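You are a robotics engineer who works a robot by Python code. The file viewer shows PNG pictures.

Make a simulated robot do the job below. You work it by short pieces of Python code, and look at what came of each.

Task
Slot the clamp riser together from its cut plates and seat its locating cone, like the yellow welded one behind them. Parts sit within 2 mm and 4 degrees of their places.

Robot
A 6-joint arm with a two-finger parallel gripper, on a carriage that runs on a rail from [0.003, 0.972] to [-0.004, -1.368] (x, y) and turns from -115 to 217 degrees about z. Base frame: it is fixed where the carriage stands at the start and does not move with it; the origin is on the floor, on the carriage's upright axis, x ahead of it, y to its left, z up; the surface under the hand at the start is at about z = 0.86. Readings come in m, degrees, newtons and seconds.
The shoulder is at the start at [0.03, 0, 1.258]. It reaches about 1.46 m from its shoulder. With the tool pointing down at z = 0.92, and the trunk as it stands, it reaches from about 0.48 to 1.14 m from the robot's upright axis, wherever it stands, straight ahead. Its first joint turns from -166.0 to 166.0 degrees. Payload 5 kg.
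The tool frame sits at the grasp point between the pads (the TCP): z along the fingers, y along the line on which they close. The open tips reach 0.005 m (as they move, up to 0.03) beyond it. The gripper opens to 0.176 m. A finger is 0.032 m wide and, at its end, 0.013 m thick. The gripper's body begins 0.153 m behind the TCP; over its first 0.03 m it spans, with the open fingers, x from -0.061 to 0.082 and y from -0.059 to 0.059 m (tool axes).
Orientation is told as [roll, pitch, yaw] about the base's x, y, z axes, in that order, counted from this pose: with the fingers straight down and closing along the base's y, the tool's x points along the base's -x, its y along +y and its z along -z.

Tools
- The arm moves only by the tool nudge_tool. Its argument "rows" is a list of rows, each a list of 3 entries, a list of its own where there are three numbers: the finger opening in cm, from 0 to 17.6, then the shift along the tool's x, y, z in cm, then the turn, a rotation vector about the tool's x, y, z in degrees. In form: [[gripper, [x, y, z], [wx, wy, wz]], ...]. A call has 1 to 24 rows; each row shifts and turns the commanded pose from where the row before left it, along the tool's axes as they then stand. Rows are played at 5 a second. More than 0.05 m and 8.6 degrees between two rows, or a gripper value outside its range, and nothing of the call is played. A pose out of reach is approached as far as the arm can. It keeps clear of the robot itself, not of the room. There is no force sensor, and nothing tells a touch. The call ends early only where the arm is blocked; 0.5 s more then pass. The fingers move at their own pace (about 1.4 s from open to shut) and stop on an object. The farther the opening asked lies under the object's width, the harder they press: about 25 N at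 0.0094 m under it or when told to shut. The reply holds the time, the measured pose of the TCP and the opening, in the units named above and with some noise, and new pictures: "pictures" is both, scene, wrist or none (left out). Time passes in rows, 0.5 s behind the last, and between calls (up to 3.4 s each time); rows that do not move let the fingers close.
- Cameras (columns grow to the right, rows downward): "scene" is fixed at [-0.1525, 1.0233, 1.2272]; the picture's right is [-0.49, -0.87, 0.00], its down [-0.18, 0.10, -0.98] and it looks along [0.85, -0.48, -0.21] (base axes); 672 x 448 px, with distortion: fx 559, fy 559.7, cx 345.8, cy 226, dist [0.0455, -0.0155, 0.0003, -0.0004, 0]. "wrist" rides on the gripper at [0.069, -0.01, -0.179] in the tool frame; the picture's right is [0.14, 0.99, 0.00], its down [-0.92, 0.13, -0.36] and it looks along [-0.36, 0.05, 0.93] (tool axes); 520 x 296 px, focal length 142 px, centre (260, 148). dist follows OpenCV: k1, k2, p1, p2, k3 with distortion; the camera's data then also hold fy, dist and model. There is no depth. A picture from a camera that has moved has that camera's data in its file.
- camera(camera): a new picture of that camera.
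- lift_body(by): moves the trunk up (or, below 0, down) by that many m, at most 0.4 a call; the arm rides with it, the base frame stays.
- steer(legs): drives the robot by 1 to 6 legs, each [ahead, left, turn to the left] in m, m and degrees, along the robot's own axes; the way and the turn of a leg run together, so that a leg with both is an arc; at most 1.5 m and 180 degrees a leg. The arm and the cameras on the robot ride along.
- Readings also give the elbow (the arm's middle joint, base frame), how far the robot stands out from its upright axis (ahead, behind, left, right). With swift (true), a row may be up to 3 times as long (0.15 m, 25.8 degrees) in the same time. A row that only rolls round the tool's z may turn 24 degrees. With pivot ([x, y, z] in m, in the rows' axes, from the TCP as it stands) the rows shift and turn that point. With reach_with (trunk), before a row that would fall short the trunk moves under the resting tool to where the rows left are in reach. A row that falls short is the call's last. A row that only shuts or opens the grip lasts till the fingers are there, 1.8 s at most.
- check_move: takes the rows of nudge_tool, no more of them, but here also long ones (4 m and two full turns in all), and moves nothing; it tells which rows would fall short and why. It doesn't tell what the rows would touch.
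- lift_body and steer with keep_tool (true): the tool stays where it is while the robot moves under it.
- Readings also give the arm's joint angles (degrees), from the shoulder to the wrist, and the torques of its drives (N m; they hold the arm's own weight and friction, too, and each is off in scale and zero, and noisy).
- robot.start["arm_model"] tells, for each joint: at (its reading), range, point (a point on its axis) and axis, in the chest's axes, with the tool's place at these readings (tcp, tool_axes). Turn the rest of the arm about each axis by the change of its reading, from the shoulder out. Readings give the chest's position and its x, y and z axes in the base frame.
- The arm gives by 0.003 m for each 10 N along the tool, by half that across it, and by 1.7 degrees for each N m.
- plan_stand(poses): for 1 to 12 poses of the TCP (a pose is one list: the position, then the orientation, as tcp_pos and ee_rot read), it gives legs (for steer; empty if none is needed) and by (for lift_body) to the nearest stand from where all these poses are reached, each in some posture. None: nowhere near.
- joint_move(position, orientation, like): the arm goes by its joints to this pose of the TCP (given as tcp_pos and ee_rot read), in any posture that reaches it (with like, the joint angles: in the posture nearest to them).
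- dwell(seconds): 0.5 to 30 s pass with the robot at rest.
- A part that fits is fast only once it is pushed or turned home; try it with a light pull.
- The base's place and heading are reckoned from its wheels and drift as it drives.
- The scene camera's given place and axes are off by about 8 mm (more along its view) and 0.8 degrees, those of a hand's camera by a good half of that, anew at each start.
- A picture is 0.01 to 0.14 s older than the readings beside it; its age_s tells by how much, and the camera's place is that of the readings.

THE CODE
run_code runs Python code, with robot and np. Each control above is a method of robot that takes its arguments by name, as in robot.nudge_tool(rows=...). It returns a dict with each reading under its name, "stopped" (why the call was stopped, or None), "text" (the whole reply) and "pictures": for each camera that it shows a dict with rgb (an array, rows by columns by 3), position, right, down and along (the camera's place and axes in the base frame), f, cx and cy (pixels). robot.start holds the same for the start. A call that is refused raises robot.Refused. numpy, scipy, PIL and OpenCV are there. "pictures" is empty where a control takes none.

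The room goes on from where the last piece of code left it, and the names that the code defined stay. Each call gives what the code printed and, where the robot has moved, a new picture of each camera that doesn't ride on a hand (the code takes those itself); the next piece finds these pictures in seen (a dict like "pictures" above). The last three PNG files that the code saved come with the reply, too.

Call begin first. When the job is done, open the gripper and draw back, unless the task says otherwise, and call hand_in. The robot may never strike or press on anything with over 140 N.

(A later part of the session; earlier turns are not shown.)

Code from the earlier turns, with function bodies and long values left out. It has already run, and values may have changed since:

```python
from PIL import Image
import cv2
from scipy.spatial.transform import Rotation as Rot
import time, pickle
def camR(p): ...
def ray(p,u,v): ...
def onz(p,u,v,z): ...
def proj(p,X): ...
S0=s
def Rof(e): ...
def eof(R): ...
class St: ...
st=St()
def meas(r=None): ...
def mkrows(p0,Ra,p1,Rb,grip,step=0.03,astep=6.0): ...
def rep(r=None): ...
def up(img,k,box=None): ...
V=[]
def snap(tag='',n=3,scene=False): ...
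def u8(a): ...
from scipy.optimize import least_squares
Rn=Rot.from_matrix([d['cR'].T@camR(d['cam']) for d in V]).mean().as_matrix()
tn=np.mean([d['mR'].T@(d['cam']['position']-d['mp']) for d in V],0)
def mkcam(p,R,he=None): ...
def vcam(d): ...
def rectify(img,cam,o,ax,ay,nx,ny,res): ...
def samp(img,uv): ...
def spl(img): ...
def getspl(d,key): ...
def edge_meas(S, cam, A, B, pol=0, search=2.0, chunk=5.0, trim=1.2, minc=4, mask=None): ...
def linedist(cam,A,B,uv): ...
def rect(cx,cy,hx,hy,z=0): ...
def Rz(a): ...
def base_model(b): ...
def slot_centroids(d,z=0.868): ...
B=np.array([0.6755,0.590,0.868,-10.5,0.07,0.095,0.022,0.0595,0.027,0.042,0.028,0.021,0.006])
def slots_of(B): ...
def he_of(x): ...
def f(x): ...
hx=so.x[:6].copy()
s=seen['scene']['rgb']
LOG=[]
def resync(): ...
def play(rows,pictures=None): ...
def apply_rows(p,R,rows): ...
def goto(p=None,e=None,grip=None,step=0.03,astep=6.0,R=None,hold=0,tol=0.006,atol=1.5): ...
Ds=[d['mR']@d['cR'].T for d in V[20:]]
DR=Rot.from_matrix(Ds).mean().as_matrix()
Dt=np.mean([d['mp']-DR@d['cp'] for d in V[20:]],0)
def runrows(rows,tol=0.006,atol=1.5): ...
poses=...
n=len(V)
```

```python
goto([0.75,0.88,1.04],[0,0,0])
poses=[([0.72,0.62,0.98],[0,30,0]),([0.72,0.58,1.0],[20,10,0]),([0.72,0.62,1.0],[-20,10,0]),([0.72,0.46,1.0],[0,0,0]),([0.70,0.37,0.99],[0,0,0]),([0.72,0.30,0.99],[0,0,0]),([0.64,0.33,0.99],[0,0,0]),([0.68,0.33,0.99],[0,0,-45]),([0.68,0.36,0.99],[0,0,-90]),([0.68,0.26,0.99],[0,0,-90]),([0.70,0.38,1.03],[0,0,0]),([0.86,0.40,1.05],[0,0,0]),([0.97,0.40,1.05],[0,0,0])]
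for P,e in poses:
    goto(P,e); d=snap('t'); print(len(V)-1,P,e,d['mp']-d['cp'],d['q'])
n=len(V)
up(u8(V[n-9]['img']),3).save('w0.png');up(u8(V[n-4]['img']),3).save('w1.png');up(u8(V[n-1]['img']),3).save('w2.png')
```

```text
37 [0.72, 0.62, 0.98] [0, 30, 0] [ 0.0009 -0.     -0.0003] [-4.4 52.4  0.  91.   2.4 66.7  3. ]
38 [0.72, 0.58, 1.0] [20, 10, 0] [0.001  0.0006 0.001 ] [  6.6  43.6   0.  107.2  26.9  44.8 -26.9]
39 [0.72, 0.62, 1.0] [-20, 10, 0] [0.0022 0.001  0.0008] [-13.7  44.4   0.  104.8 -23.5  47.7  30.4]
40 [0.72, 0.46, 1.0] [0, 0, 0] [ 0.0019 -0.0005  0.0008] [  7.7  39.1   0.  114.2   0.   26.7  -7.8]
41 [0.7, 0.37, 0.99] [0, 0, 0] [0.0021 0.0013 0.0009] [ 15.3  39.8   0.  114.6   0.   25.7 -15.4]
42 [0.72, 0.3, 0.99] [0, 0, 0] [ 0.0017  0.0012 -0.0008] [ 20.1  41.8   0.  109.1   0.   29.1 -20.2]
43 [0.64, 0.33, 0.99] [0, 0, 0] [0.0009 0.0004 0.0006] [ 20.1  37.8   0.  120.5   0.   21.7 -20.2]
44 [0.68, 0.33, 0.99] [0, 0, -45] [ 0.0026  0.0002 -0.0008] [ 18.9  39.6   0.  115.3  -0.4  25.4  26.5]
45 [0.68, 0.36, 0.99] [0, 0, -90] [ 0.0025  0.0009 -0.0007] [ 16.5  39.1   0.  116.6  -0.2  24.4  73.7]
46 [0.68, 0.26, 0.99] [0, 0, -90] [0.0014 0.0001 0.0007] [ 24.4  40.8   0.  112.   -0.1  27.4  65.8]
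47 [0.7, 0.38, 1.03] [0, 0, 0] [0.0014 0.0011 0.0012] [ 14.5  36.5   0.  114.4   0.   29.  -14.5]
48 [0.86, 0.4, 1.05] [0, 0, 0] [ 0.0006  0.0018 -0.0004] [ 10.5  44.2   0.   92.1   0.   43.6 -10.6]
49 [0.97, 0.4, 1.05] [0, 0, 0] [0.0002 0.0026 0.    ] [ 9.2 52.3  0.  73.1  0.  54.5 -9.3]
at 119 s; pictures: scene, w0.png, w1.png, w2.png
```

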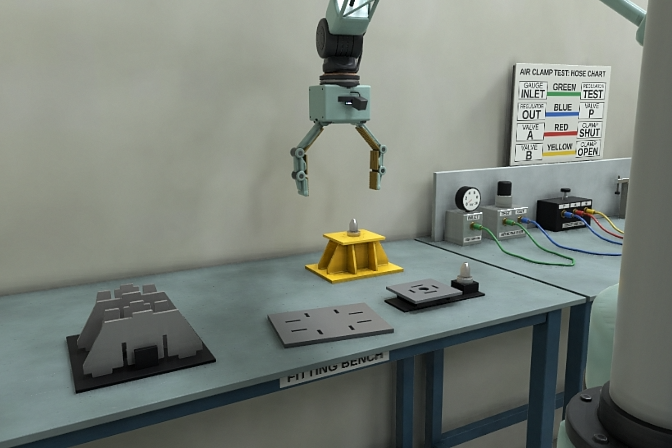

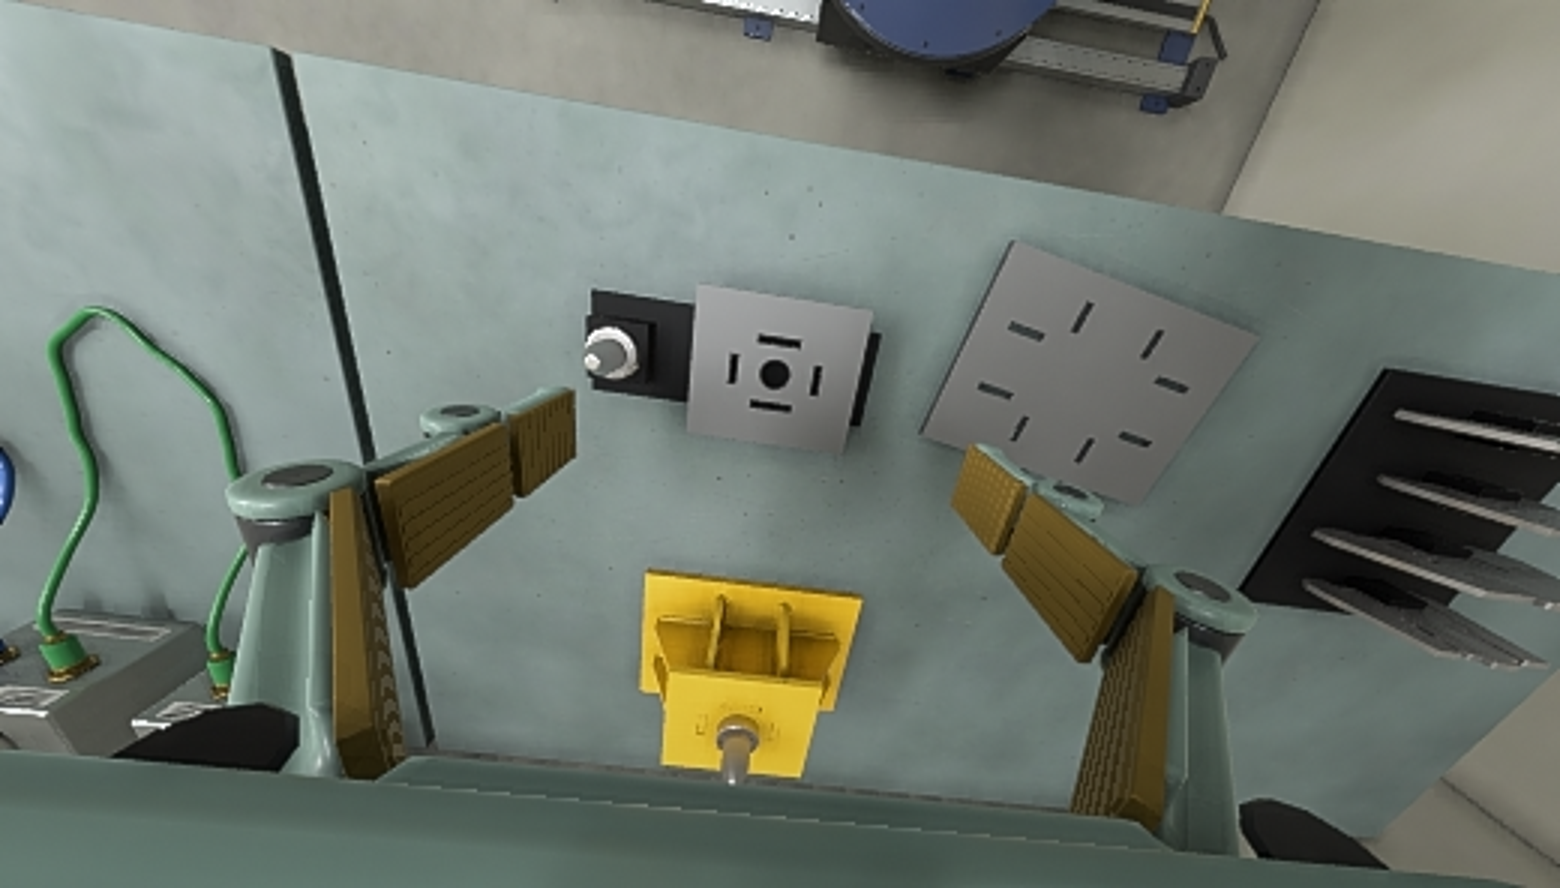

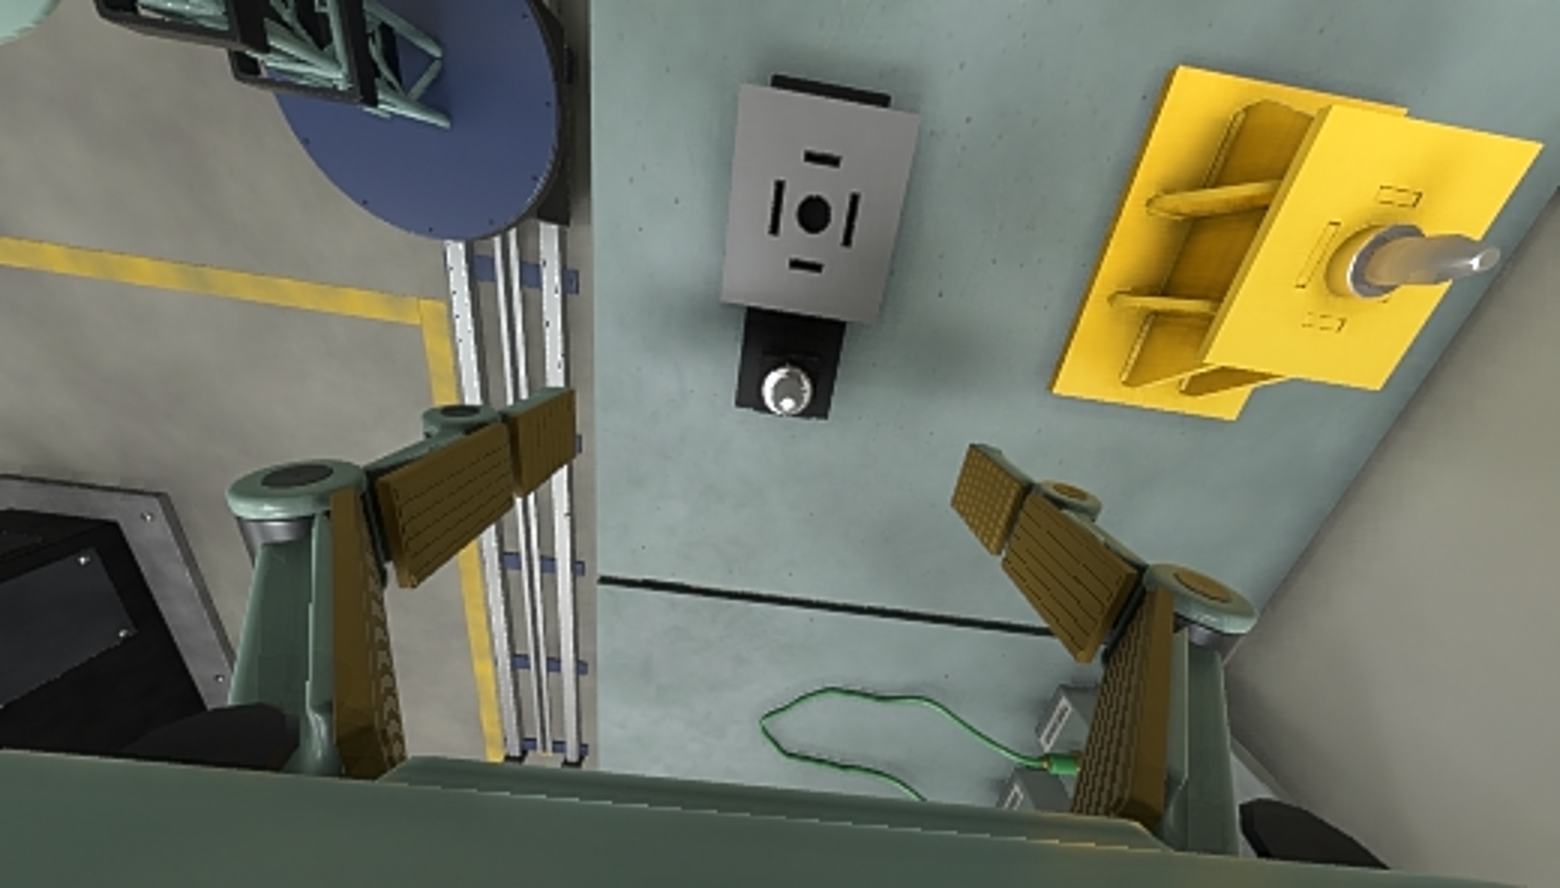

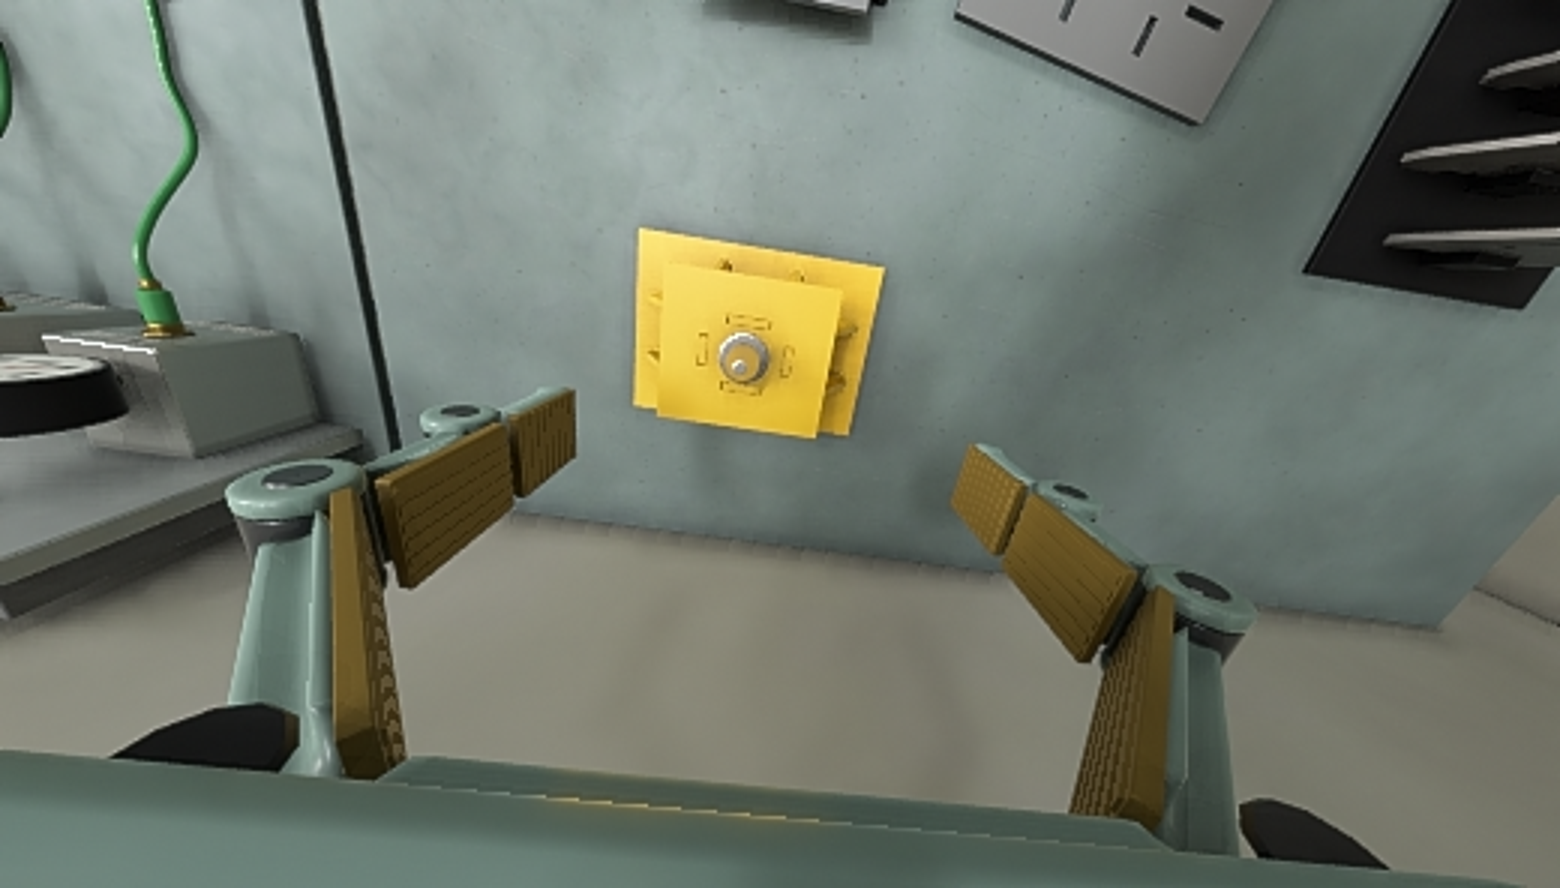

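```python
goto([0.80,0.5,1.06],[0,0,0]); goto([0.62,0.74,1.0],[0,0,-20])
F={}
for g in (17.6,12.5,10,6,3,2,1.2,0):
    goto(grip=g); d=snap('f',scene=True); F[g]=d; print(g,d['w'])
u,v=proj(S0,st.p)[0].astype(int); print(u,v)
Image.fromarray(np.vstack([np.hstack([np.array(up(u8(F[g]['simg']),2.5,(u-90,v-140,u+90,v+40))) for g in gs]) for gs in((17.6,12.5,10,6),(3,2,1.2,0))])).save('a.png')
Image.fromarray(np.vstack([np.hstack([np.array(up(u8(F[g]['img']),4,(160,100,340,270))) for g in gs]) for gs in((10,3),(1.2,0))])).save('b.png')
```

```text
17.6 0.176
12.5 0.1245
10 0.0999
6 0.0597
3 0.0299
2 0.0199
1.2 0.0121
0 0.0
260 261
at 133 s; pictures: scene, a.png, b.png
```

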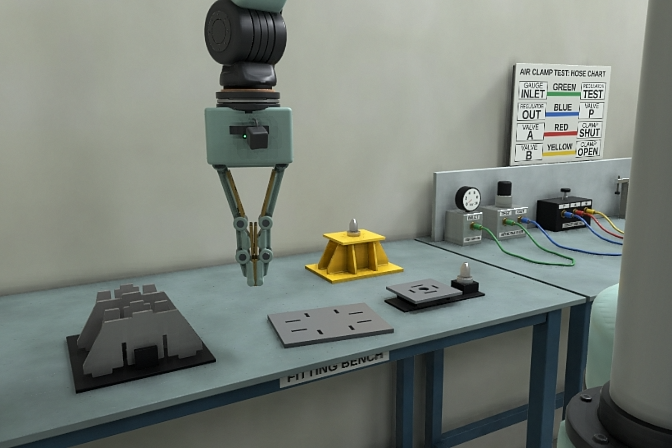

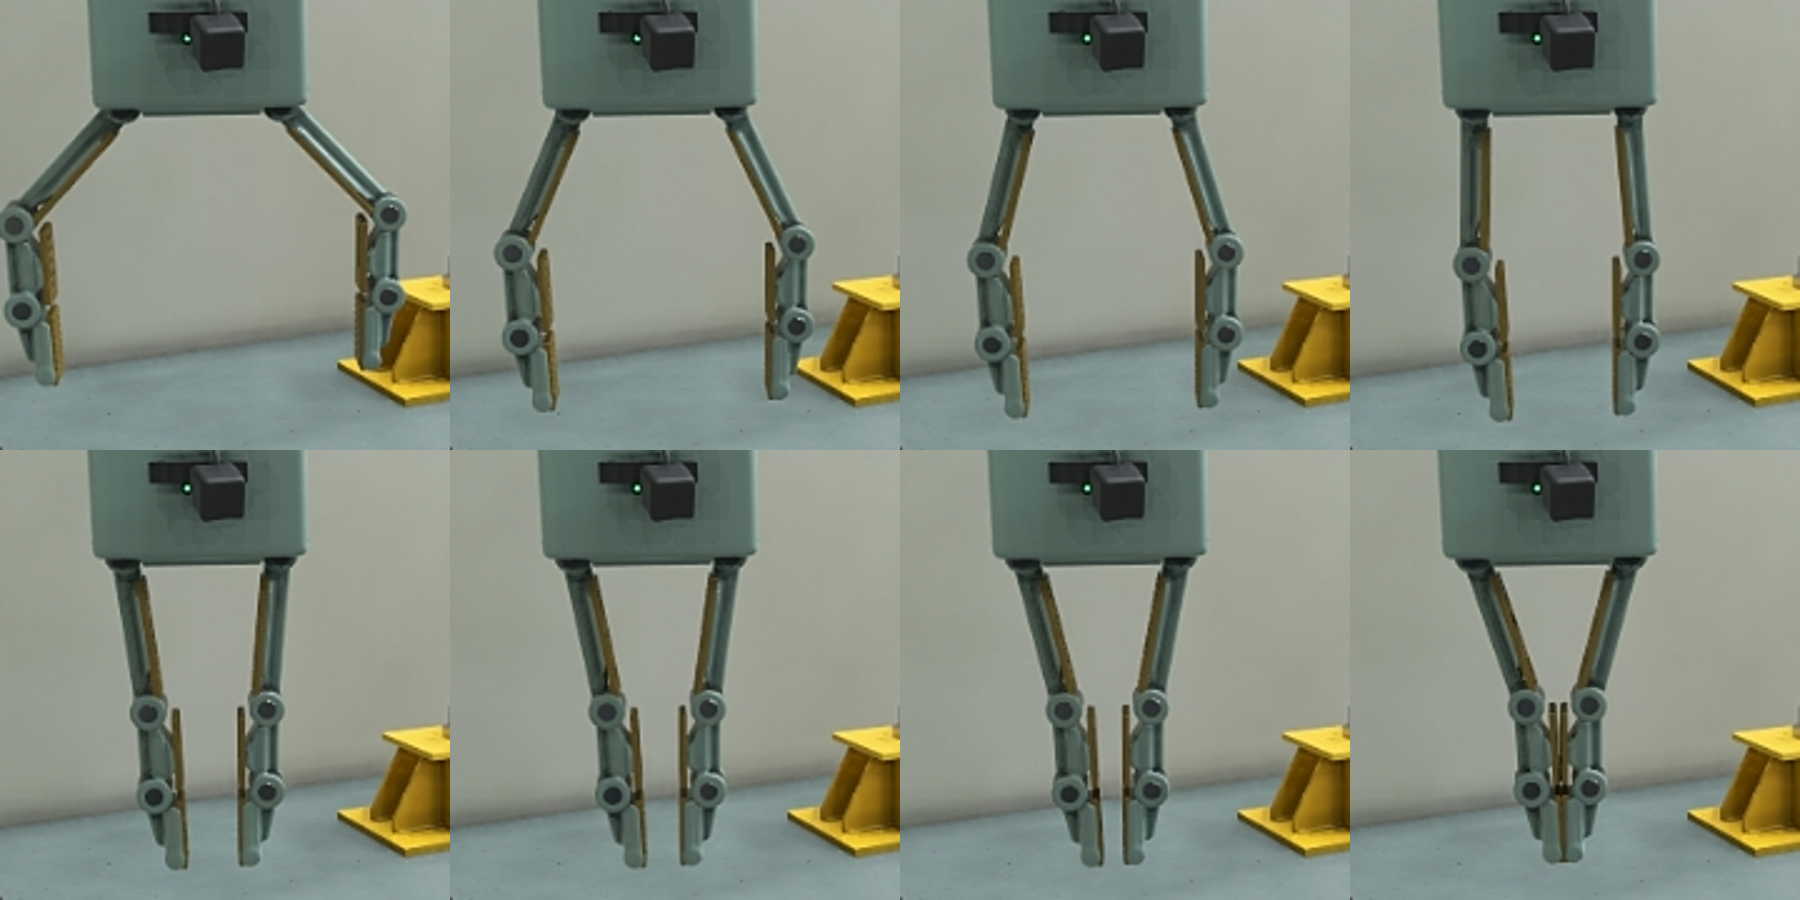

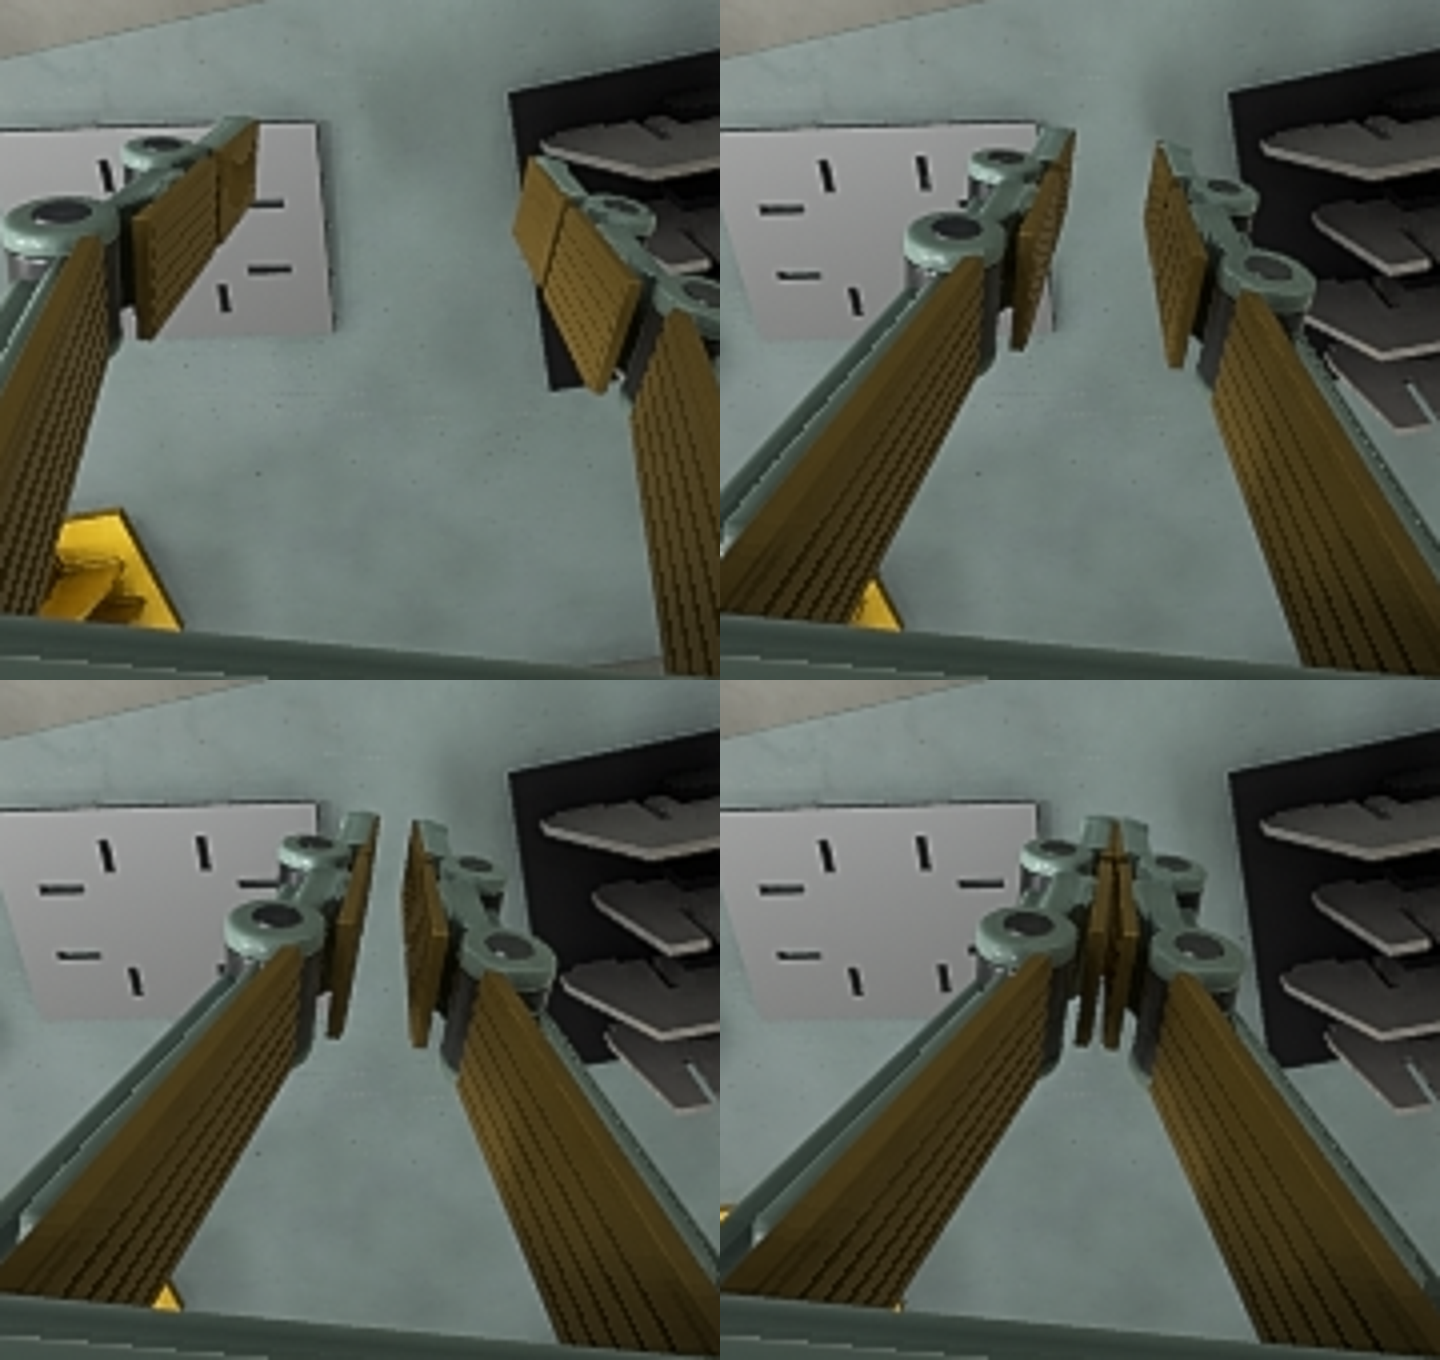

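```python
def grid(im,o,ax,ay,res,step=0.02,lab=(0,1)):
    im=u8(im).copy(); ny,nx=im.shape[:2]; o=np.array(o); ax=np.array(ax); ay=np.array(ay)
    for a,n,hor in((ax,nx,0),(ay,ny,1)):
        k=np.argmax(np.abs(a)); c=o[k]; lo,hi=c-n/2*res,c+n/2*res
        for v in np.arange(np.ceil(lo/step)*step,hi,step):
            i=int(round((v-c)/res*np.sign(a[k])+(n-1)/2))
            if hor: cv2.line(im,(0,i),(12,i),(255,0,0),1); cv2.putText(im,'%.3f'%v,(14,i+4),0,0.4,(255,255,0),1)
            else: cv2.line(im,(i,0),(i,12),(255,0,0),1); cv2.putText(im,'%.3f'%v,(i-18,24),0,0.4,(255,255,0),1)
    return im
def rg(d,o,ax,ay,nx,ny,res,gain=1,cam=None,key='img'):
    return grid(rectify(d[key],cam or vcam(d),o,ax,ay,nx,ny,res)*gain,o,ax,ay,res)
ims=[rg(V[i],[0.71,0.90,z],[0,-1,0],[-1,0,0],600,600,0.0004,1.5) for z in(0.866,0.945) for i in (27,30,34)]
Image.fromarray(np.vstack([np.hstack(ims[:3]),np.hstack(ims[3:])])).save('a.png')
ims=[rg(V[i],[0.68,0.35,z],[0,-1,0],[-1,0,0],600,400,0.0004,1.3) for z in(0.864,0.888) for i in (41,43,46)]
Image.fromarray(np.vstack([np.hstack(ims[:3]),np.hstack(ims[3:])])).save('b.png')
```

```text
at 133 s; pictures: a.png, b.png
```

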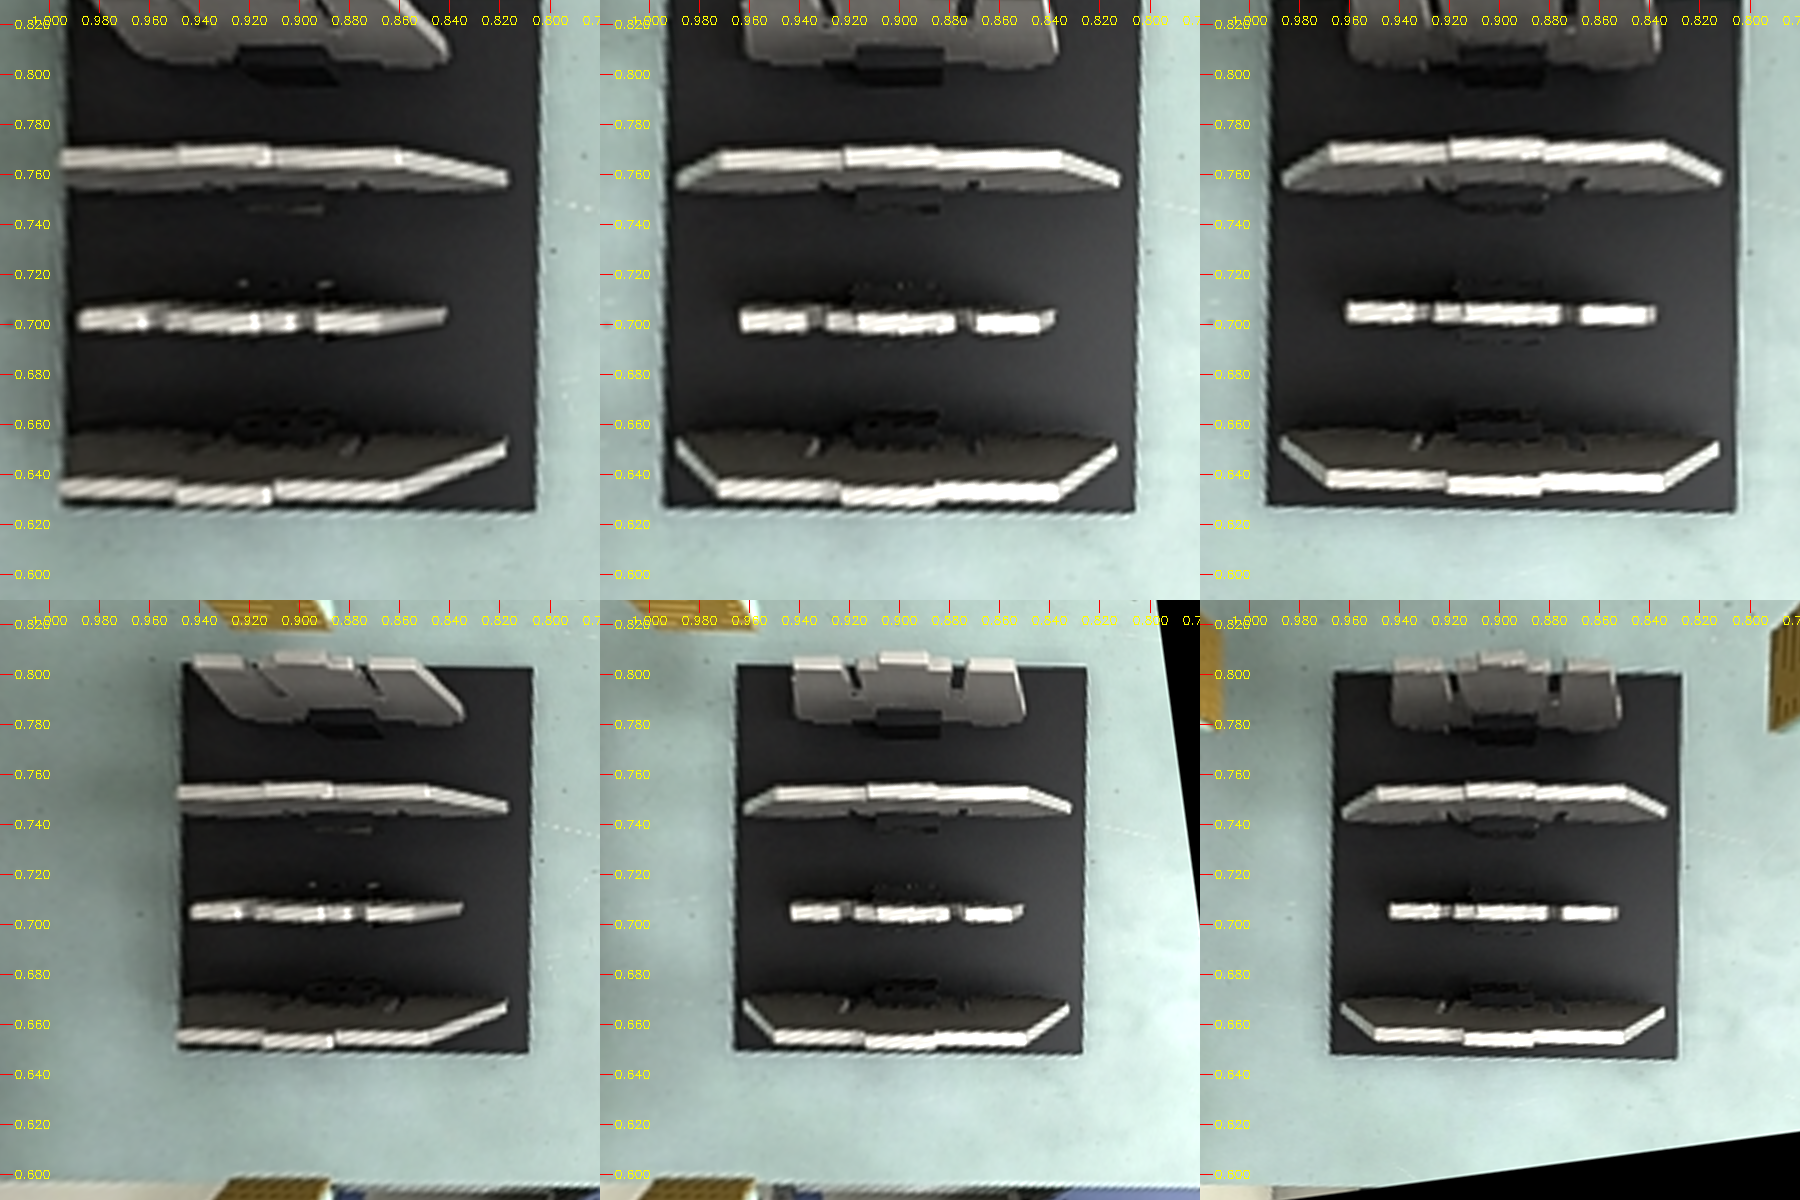

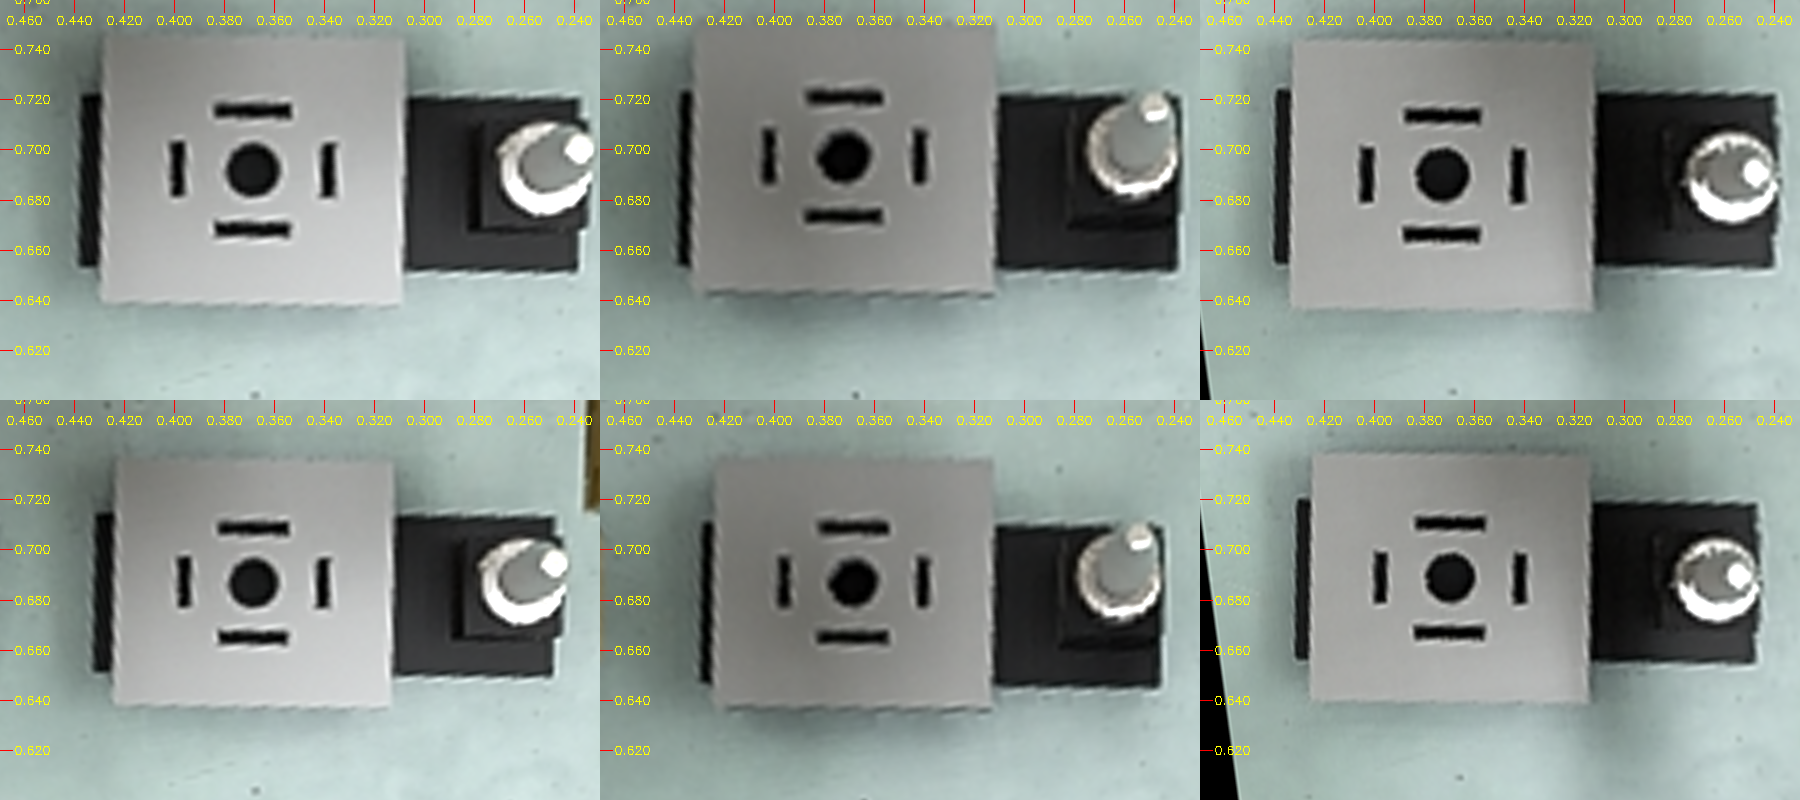

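```python
from matplotlib.path import Path as MPath
```

```text
Traceback (most recent call last):
  File "code15", line 2, in <module>
    from matplotlib.path import Path as MPath
ModuleNotFoundError: No module named 'matplotlib'
at 133 s; pictures: none, as the robot has not moved
```

```python
def inpoly(pts,poly):
    x,y=pts[:,0,None],pts[:,1,None]; x0,y0=poly[:,0],poly[:,1]; x1,y1=np.roll(x0,-1),np.roll(y0,-1)
    c=((y0>y)!=(y1>y))&(x<(x1-x0)*(y-y0)/(y1-y0+1e-15)+x0)
    return c.sum(1)%2==1
def tipz(w): return 0.030-0.092+np.sqrt(0.092**2-(w/2-0.025)**2)
def box(x0,x1,y0,y1,z0,z1): return np.array([[x,y,z] for x in(x0,x1) for y in(y0,y1) for z in(z0,z1)])
def finger_boxes(w):
    t=tipz(w); out=[]
    for s in(-1,1):
        out.append(box(-.017,.017,s*w/2,s*(w/2+.016),t-.045,t+.0005))
        out.append(box(-.022,.022,s*(w/2+0.002),s*(w/2+.030),t-.056,t-.030))
        out.append(box(-.018,.018,s*(w/2),s*(w/2+.030),t-.10,t-.040))
        out.append(box(-.022,.022,s*(w/2+0.002),s*(w/2+.032),t-.108,t-.078))
        out.append(np.vstack([box(-.018,.018,s*(w/2+.004),s*(w/2+.03),t-.1,t-.09),box(-.018,.018,s*0.03,s*0.06,-.14,-.139)]))
    return out
def gmask(w,dil=2):
    cam=mkcam(np.zeros(3),np.eye(3)); m=np.zeros((296,520),np.uint8)
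    for b in finger_boxes(w):
        cv2.fillConvexPoly(m,cv2.convexHull(np.round(proj(cam,b)).astype(np.int32)),1)
    cv2.fillConvexPoly(m,np.array([[0,228],[519,268],[519,295],[0,295]],np.int32),1)
    return cv2.dilate(m,np.ones((2*dil+1,2*dil+1),np.uint8))>0
# prisms: dict(o,R,poly(2D in local x,y),h0,h1 along local z)
def occluded(C,X,prisms,eps=0.002):
    X=np.atleast_2d(X); D=X-C; L=np.linalg.norm(D,axis=1); occ=np.zeros(len(X),bool)
    for pr in prisms:
        c=(C-pr['o'])@pr['R']; d=D@pr['R']
        for h in np.linspace(pr['h0'],pr['h1'],pr.get('n',3)):
            t=(h-c[2])/(d[:,2]+1e-12); ok=(t>0)&(t<1-eps/L)
            if ok.any(): occ[ok]|=inpoly(c[:2]+t[ok,None]*d[ok,:2],pr['poly'])
    return occ
def rpoly(hx,hy): return np.array([[-hx,-hy],[hx,-hy],[hx,hy],[-hx,hy]])
def flatprism(b,h0,h1,n=3,g=0): return dict(o=np.array(b[:3]),R=Rz(b[3]),poly=rpoly(b[4]+g,b[5]+g),h0=h0,h1=h1,n=n)
def top_model(b):
    x,y,z,yaw,hx,hy,la,ll,sb,sl,w=b
    segs=rect(0,0,hx,hy)
    for i in(-1,1): segs+=rect(i*la,0,w/2,ll/2)+rect(0,i*sb,sl/2,w/2)
    return np.array(segs)@Rz(yaw).T+[x,y,z]
def rect_model(b): return np.array(rect(0,0,b[4],b[5]))@Rz(b[3]).T+b[:3]
P=dict(he=hx.copy(),base=B.copy(),top=np.array([0.6875,0.369,0.888,-0.5,0.049,0.056,0.022,0.029,0.028,0.020,0.006]),
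  rack=np.array([0.731,0.8995,0.866,-0.5,0.105,0.0945]),hold=np.array([0.6875,0.339,0.864,-0.5,0.035,0.10]),
  ybase=np.array([0.935,0.385,0.868,0,0.07,0.095]),ytop=np.array([0.935,0.385,0.946,0,0.049,0.056]),sc=np.zeros(6))
d=V[49]
print([onz(vcam(d),u/3-.33,v/3-.33,0.868) for u,v in((640,228),(885,267),(849,435),(633,406))])
print([onz(vcam(d),u/3-.33,v/3-.33,0.946) for u,v in((664,263),(842,288),(816,437),(657,416))])
d=V[46]
print([onz(vcam(d),u/3-.33,v/3-.33,0.946) for u,v in((1322,105),(1543,144),(1383,389),(1203,362))])
d=V[36]
print([onz(vcam(d),u/3-.33,v/3-.33,0.866) for u,v in((685,196),(906,232),(884,471),(641,439))])
def scam(x=None):
    x=P['sc'] if x is None else x
    Rc=Rot.from_matrix(camR(S0)).as_matrix()@Rot.from_rotvec(np.radians(x[3:6])).as_matrix()
    return dict(position=S0['position']+x[:3]/1000,right=Rc[:,0],down=Rc[:,1],along=Rc[:,2],f=559.,fy=559.7,cx=345.8-0.5,cy=226.0-0.5,dist=S0['dist'])
SA=np.mean([F[g]['simg'] for g in (6,3,2,1.2,0)],0)
o=np.array(up(u8(gmask(0.176,0)[...,None]*60+V[41]['img']),2)); o2=np.array(up(u8(gmask(0.012,0)[...,None]*60+F[1.2]['img']),2))
Image.fromarray(np.vstack([o,o2])).save('a.png')
```

```text
[array([0.8766, 0.2836, 0.868 ]), array([0.8783, 0.4737, 0.868 ]), array([1.0192, 0.473 , 0.868 ]), array([1.0187, 0.28  , 0.868 ])]
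[array([0.8983, 0.3227, 0.946 ]), array([0.8977, 0.4331, 0.946 ]), array([0.9974, 0.4335, 0.946 ]), array([0.9973, 0.3216, 0.946 ])]
[array([0.8933, 0.4321, 0.946 ]), array([0.9963, 0.432 , 0.946 ]), array([0.9976, 0.322 , 0.946 ]), array([0.8969, 0.3225, 0.946 ])]
[array([0.6284, 0.8064, 0.866 ]), array([0.6303, 0.9948, 0.866 ]), array([0.8358, 0.993 , 0.866 ]), array([0.8352, 0.8051, 0.866 ])]
at 133 s; pictures: a.png
```

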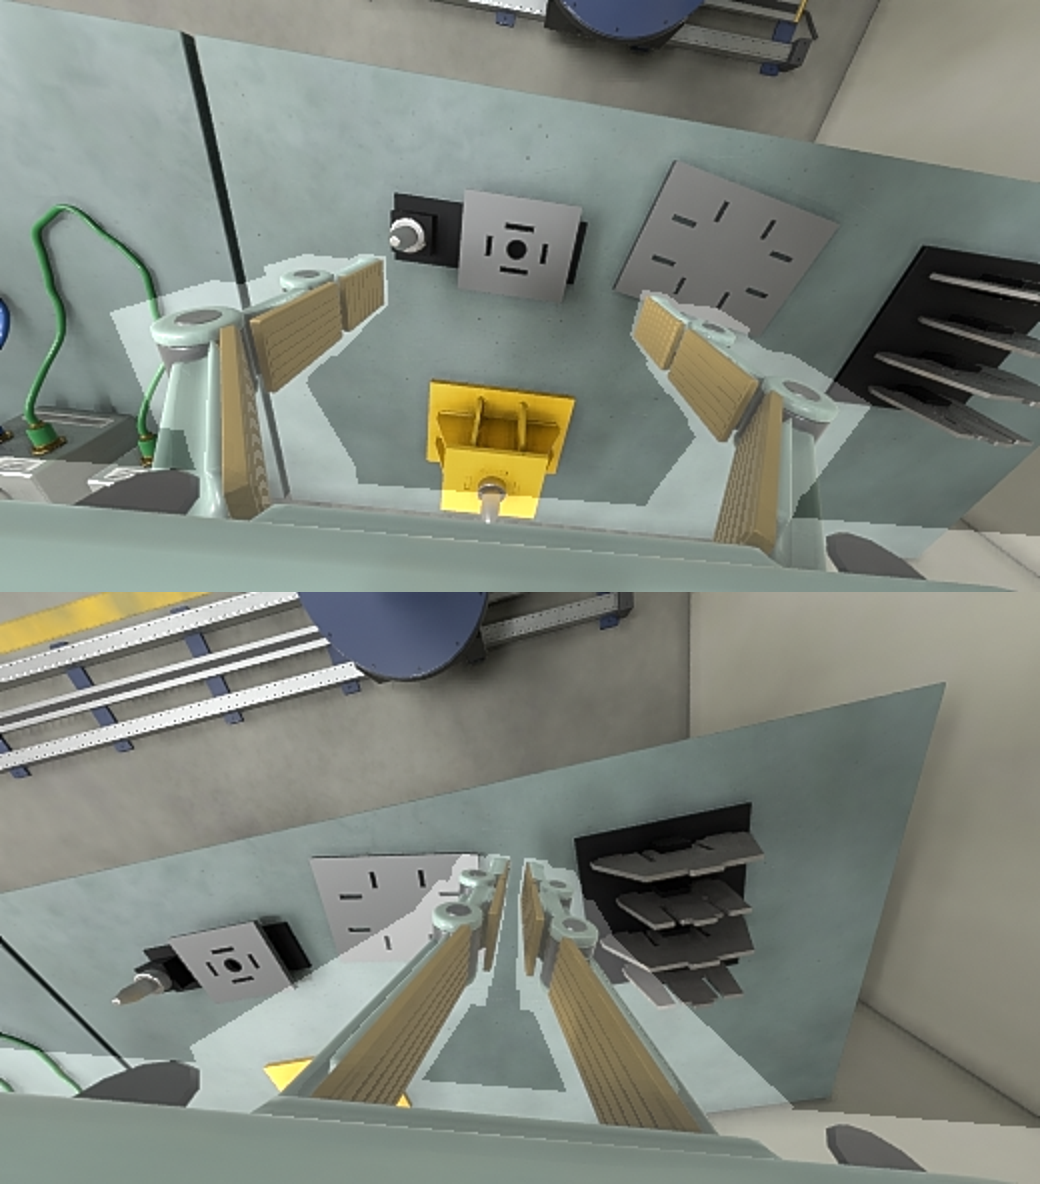

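```python
P['ybase']=np.array([0.948,0.378,0.868,-0.3,0.07,0.095]);P['ytop']=np.array([0.948,0.378,0.946,-0.3,0.049,0.056]);P['rack']=np.array([0.7315,0.8995,0.866,-0.5,0.1045,0.0945])
P['tz']=np.array([0.860]); P['bias']=np.zeros(2)
# each model: fn(P)->segs ; sel(P,cam,segs)-> list of (idx,chan,pol)
def inward_pol(cam,A,Bp,C):
    a,b,c=proj(cam,np.array([A,Bp,C])); t=b-a; return np.sign((c-a)@np.array([-t[1],t[0]]))
def with_bottom(segs,zb):
    s=segs[:4].copy(); s[:,:,2]=zb; return np.concatenate([segs,s])
def sel_flat(kind):
    def sel(cam,segs):
        out=[];n=len(segs)-4
        for k in range(0,n,4):
            c=segs[k:k+4,0].mean(0)
            for i in range(k,k+4):
                A,Bp=segs[i]; m=(A+Bp)/2; ip=inward_pol(cam,A,Bp,c)
                if k>0: out.append((i,'gray',-ip,ip)); continue
                facing=(cam['position']-m)[:2]@(m-c)[:2]>0
                wpx=abs(linedist(cam,A[None],Bp[None],proj(cam,segs[n+i].mean(0)))[0])
                if kind=='black': out.append((n+i if facing else i,'gray',-ip,ip))
                elif not facing: out.append((i,'rgb',0,0))
                elif wpx>2.8 and kind=='gray': out.append((i,'gray',ip,-ip))
        return out
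    return sel
MOD=dict(base=(lambda P:with_bottom(base_model(P['base']),P['tz'][0]),sel_flat('gray')),
 top=(lambda P:with_bottom(top_model(P['top']),P['top'][2]-0.008),sel_flat('gray')),
 rack=(lambda P:with_bottom(rect_model(P['rack']),P['tz'][0]),sel_flat('black')),
 hold=(lambda P:with_bottom(rect_model(P['hold']),P['tz'][0]),sel_flat('black')),
 ybase=(lambda P:with_bottom(rect_model(P['ybase']),P['tz'][0]),sel_flat('y')),
 ytop=(lambda P:with_bottom(rect_model(P['ytop']),P['ytop'][2]-0.008),sel_flat('y')))
RYZ=np.array([[0,0,1],[1,0,0],[0,1,0.]])
def occl0(P):
    o={'top':[flatprism(P['top'],-0.008,0,g=0.003)],'ytop':[flatprism(P['ytop'],-0.008,0,g=0.003)]}
    o['yr']=[dict(o=P['ybase'][:3],R=np.eye(3),poly=rpoly(0.057,0.078),h0=0.002,h1=0.02,n=3),dict(o=P['ybase'][:3],R=np.eye(3),poly=rpoly(0.05,0.065),h0=0.02,h1=0.07,n=6)]
    o['ribs']=[dict(o=np.array([x,0.899,0.866]),R=RYZ,poly=np.array([[-a,0],[a,0],[a,0.02],[b,0.09],[-b,0.09],[-a,0.02]]),h0=-0.005,h1=0.005,n=3) for x,a,b in((0.655,.086,.055),(0.705,.063,.048),(0.755,.086,.055),(0.805,.063,.048))]
    o['cone']=[dict(o=np.array([0.6875,0.263,0.864]),R=np.eye(3),poly=rpoly(0.023,0.023),h0=0.002,h1=0.03,n=5),dict(o=np.array([0.6875,0.263,0.864]),R=np.eye(3),poly=rpoly(0.013,0.013),h0=0.03,h1=0.07,n=5)]
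    return o
def viewcam(d,P,dx=None):
    if d.get('scene'): return scam(P['sc'])
    dx=d['dx'] if dx is None else dx
    return mkcam(d['p0']+dx[:3]/1000,Rot.from_rotvec(np.radians(dx[3:])).as_matrix()@d['R0'],he_of(P['he']))
def measure_view(d,P,mods,occl,search=2.0):
    cam=viewcam(d,P); mask=d.get('mask'); 
    if mask is None and not d.get('scene'): mask=d['mask']=gmask(d['w'])
    M={}
    for nm in mods:
        fn,sel=MOD[nm]; segs=fn(P); rows=[]
        pr=[q for k,v in occl.items() if k!=nm for q in v]+(occl.get(nm+'_self',[]) if False else [])
        for i,ch,pol,bs in sel(cam,segs):
            A,Bp=segs[i]
            if min((A-cam['position'])@cam['along'],(Bp-cam['position'])@cam['along'])<0.03: continue
            for uv,g in edge_meas(getspl(d,ch),cam,A,Bp,pol,search,mask=mask):
                dr=ray(cam,*uv); t=np.linalg.lstsq(np.c_[Bp-A,-dr],cam['position']-A,rcond=None)[0][0]
                rows.append((i,uv[0],uv[1],g,bs,*(A+t*(Bp-A))))
        if rows:
            rows=np.array(rows); rows=rows[~occluded(cam['position'],rows[:,5:8],pr)]
            if len(rows): M[nm]=rows
    d['M']=M
def view_res(d,P,SG,dx=None):
    cam=viewcam(d,P,dx); out=[]
    for nm,rows in d['M'].items():
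        if nm not in SG: continue
        s=SG[nm][rows[:,0].astype(int)]
        out.append((linedist(cam,s[:,0],s[:,1],rows[:,1:3])-rows[:,4]*P['bias'][1 if d.get('scene') else 0])/(0.2+1.5/rows[:,3]))
    return np.concatenate(out) if out else np.zeros(0)
def solve(views,P,free,mods,iters=3,fixviews=False,verbose=True):
    # free: list of (name,idx,eps,prior_sigma,prior_value)
    ng=len(free); nv=len(views)
    for it in range(iters):
        SG={m:MOD[m][0](P) for m in mods}
        r0=[view_res(d,P,SG) for d in views]; wt=[1/np.sqrt(1+(r/1.5)**2) for r in r0]
        Jg=[np.zeros((len(r),ng)) for r in r0]
        for k,(nm,i,eps,ps,pv) in enumerate(free):
            P[nm][i]+=eps; SG2={m:MOD[m][0](P) for m in mods}
            for j,d in enumerate(views): Jg[j][:,k]=(view_res(d,P,SG2)-r0[j])
            P[nm][i]-=eps
        N=ng+6*nv; H=np.zeros((N,N)); g=np.zeros(N)
        for j,d in enumerate(views):
            sl=slice(ng+6*j,ng+6*j+6); Jv=np.zeros((len(r0[j]),6))
            if not d.get('scene') and not fixviews:
                for k in range(6):
                    dx=d['dx'].copy(); dx[k]+=0.01; Jv[:,k]=(view_res(d,P,SG,dx)-r0[j])/0.01
                H[sl,sl]+=np.diag(1/d['sig']**2); g[sl]+=d['dx']/d['sig']**2
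            else: H[sl,sl]+=np.eye(6)
            a=Jg[j]*wt[j][:,None]; b=Jv*wt[j][:,None]; r=r0[j]*wt[j]
            H[:ng,:ng]+=a.T@a; H[:ng,sl]+=a.T@b; H[sl,:ng]+=b.T@a; H[sl,sl]+=b.T@b; g[:ng]+=a.T@r; g[sl]+=b.T@r
        for k,(nm,i,eps,ps,pv) in enumerate(free):
            H[k,k]+=(eps/ps)**2; g[k]+=(eps/ps)*(P[nm][i]-pv)/ps
        dlt=-np.linalg.solve(H,g)
        for k,(nm,i,eps,ps,pv) in enumerate(free): P[nm][i]+=dlt[k]*eps
        for j,d in enumerate(views):
            if not d.get('scene') and not fixviews: d['dx']=d['dx']+dlt[ng+6*j:ng+6*j+6]
    sd=np.sqrt(np.diag(np.linalg.inv(H)))
    allr=np.concatenate(r0)
    if verbose: print('n',len(allr),'mad',np.median(np.abs(allr)).round(3))
    return {(f[0],f[1]):sd[k]*f[2] for k,f in enumerate(free)}
def fr(nm,idx=None,ps=0.01,ang=(3,),pa=3,zero=False):
    idx=range(len(P[nm])) if idx is None else idx
    return [(nm,i,0.01 if i in ang else 1e-5,pa if i in ang else ps,0 if zero else P[nm][i]) for i in idx]
def initview(d):
    Rc=Rot.from_matrix(camR(d['cam'])).as_matrix()@Rn.T; pc=d['cam']['position']-Rc@tn
    d['R0']=Rot.from_matrix([Rc,d['mR']]).mean().as_matrix(); d['p0']=(pc+d['mp'])/2
    d['dx']=np.zeros(6); d['sig']=np.array([.7,.7,.7,.1,.1,.1])
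for d in V: initview(d)
SV=dict(scene=True,img=SA,mask=np.zeros(SA.shape[:2],bool)); SV['mask'][:292,195:315]=True
# seed the scene camera from corners
def corners(b): return rect_model(b)[:,0]
cb,cy_,cr,ct=corners(P['base']),corners(P['ybase']),corners(P['rack']),corners(P['top'])
X=np.array([cb[2],cb[1],cb[0],cb[3],cy_[2],cy_[0],cy_[3],cr[2],cr[0],cr[3]])
U=np.array([(250+u/6,200+v/6) for u,v in((105,692),(687,620),(863,775),(207,868),(330,395),(921,412),(495,485))]+[(40+u/5,200+v/5) for u,v in((132,685),(880,797),(180,955))])-0.5
so=least_squares(lambda x:np.r_[(proj(scam(x),X)-U).ravel(),x[:3]/15,x[3:]/1],np.zeros(6)); print(so.x,so.fun); P['sc']=so.x
views=[d for i,d in enumerate(V[:51])]+[SV]
mods=list(MOD)
t0=time.time()
for rnd,sr in enumerate((2.5,1.5)):
    oc=occl0(P)
    for d in views: measure_view(d,P,mods,oc,sr)
    free=[('he',i,0.01,4 if i<3 else 0.5,0) for i in range(6)]+[('sc',i,0.01,12 if i<3 else 1,0) for i in range(6)]+[('bias',i,0.01,0.3,0) for i in range(2)]+fr('tz')
    for m in mods: free+=fr(m)
    sd=solve(views,P,free,mods)
    print(time.time()-t0)
for k in P: print(k,P[k],np.array([sd.get((k,i),0) for i in range(len(P[k]))]))
```

```text
[-3.369  -1.0899  8.568   0.1495  0.267   0.2112] [-0.1357 -0.6875  0.1112 -0.506   0.0537  0.0523 -0.0303 -0.1546 -0.1065  0.0501  0.3347  0.4492 -0.3713  0.36    0.1693 -0.0887  0.135   0.3469 -0.139
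  0.1526 -0.2246 -0.0727  0.5712  0.1495  0.267   0.2112]
n 7396 mad 0.222
22.153799772262573
n 7485 mad 0.201
39.99856781959534
he [ 4.0156  2.4473  1.747   0.0408  0.0908 -0.1368] [0.1611 0.1587 0.4911 0.0199 0.0195 0.0309]
base [  0.6708   0.5912   0.8674 -10.1932   0.0699   0.0948   0.022    0.059    0.0272   0.042    0.028    0.0211   0.0062] [0.0001 0.0001 0.0005 0.0314 0.     0.0001 0.     0.     0.0001 0.     0.     0.0001 0.0001]
top [ 0.6892  0.3701  0.8855 -0.1668  0.0496  0.056   0.022   0.029   0.028   0.021   0.0058] [0.0002 0.0002 0.0005 0.0445 0.     0.     0.     0.0001 0.     0.0001 0.0001]
rack [ 0.731   0.9     0.8646 -0.1753  0.1048  0.0948] [0.0002 0.0002 0.0005 0.0318 0.0001 0.0001]
hold [ 0.6891  0.3401  0.8636 -0.1714  0.035   0.0999] [0.0002 0.0002 0.0005 0.0374 0.0001 0.0001]
ybase [ 0.9495  0.3792  0.8674 -0.152   0.0703  0.0951] [0.0003 0.0003 0.0005 0.0611 0.0001 0.0001]
ytop [ 0.9493  0.3793  0.9436 -0.1848  0.0503  0.0561] [0.0071 0.0003 0.0005 0.0761 0.0071 0.0001]
sc [-6.4305 -4.9205  6.1431  0.1848 -0.0056  0.2591] [0.7659 0.9954 0.7449 0.0299 0.0614 0.0243]
tz [0.8604] [0.0005]
bias [0.1434 0.0135] [0.0179 0.0237]
at 133 s; pictures: none, as the robot has not moved
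```

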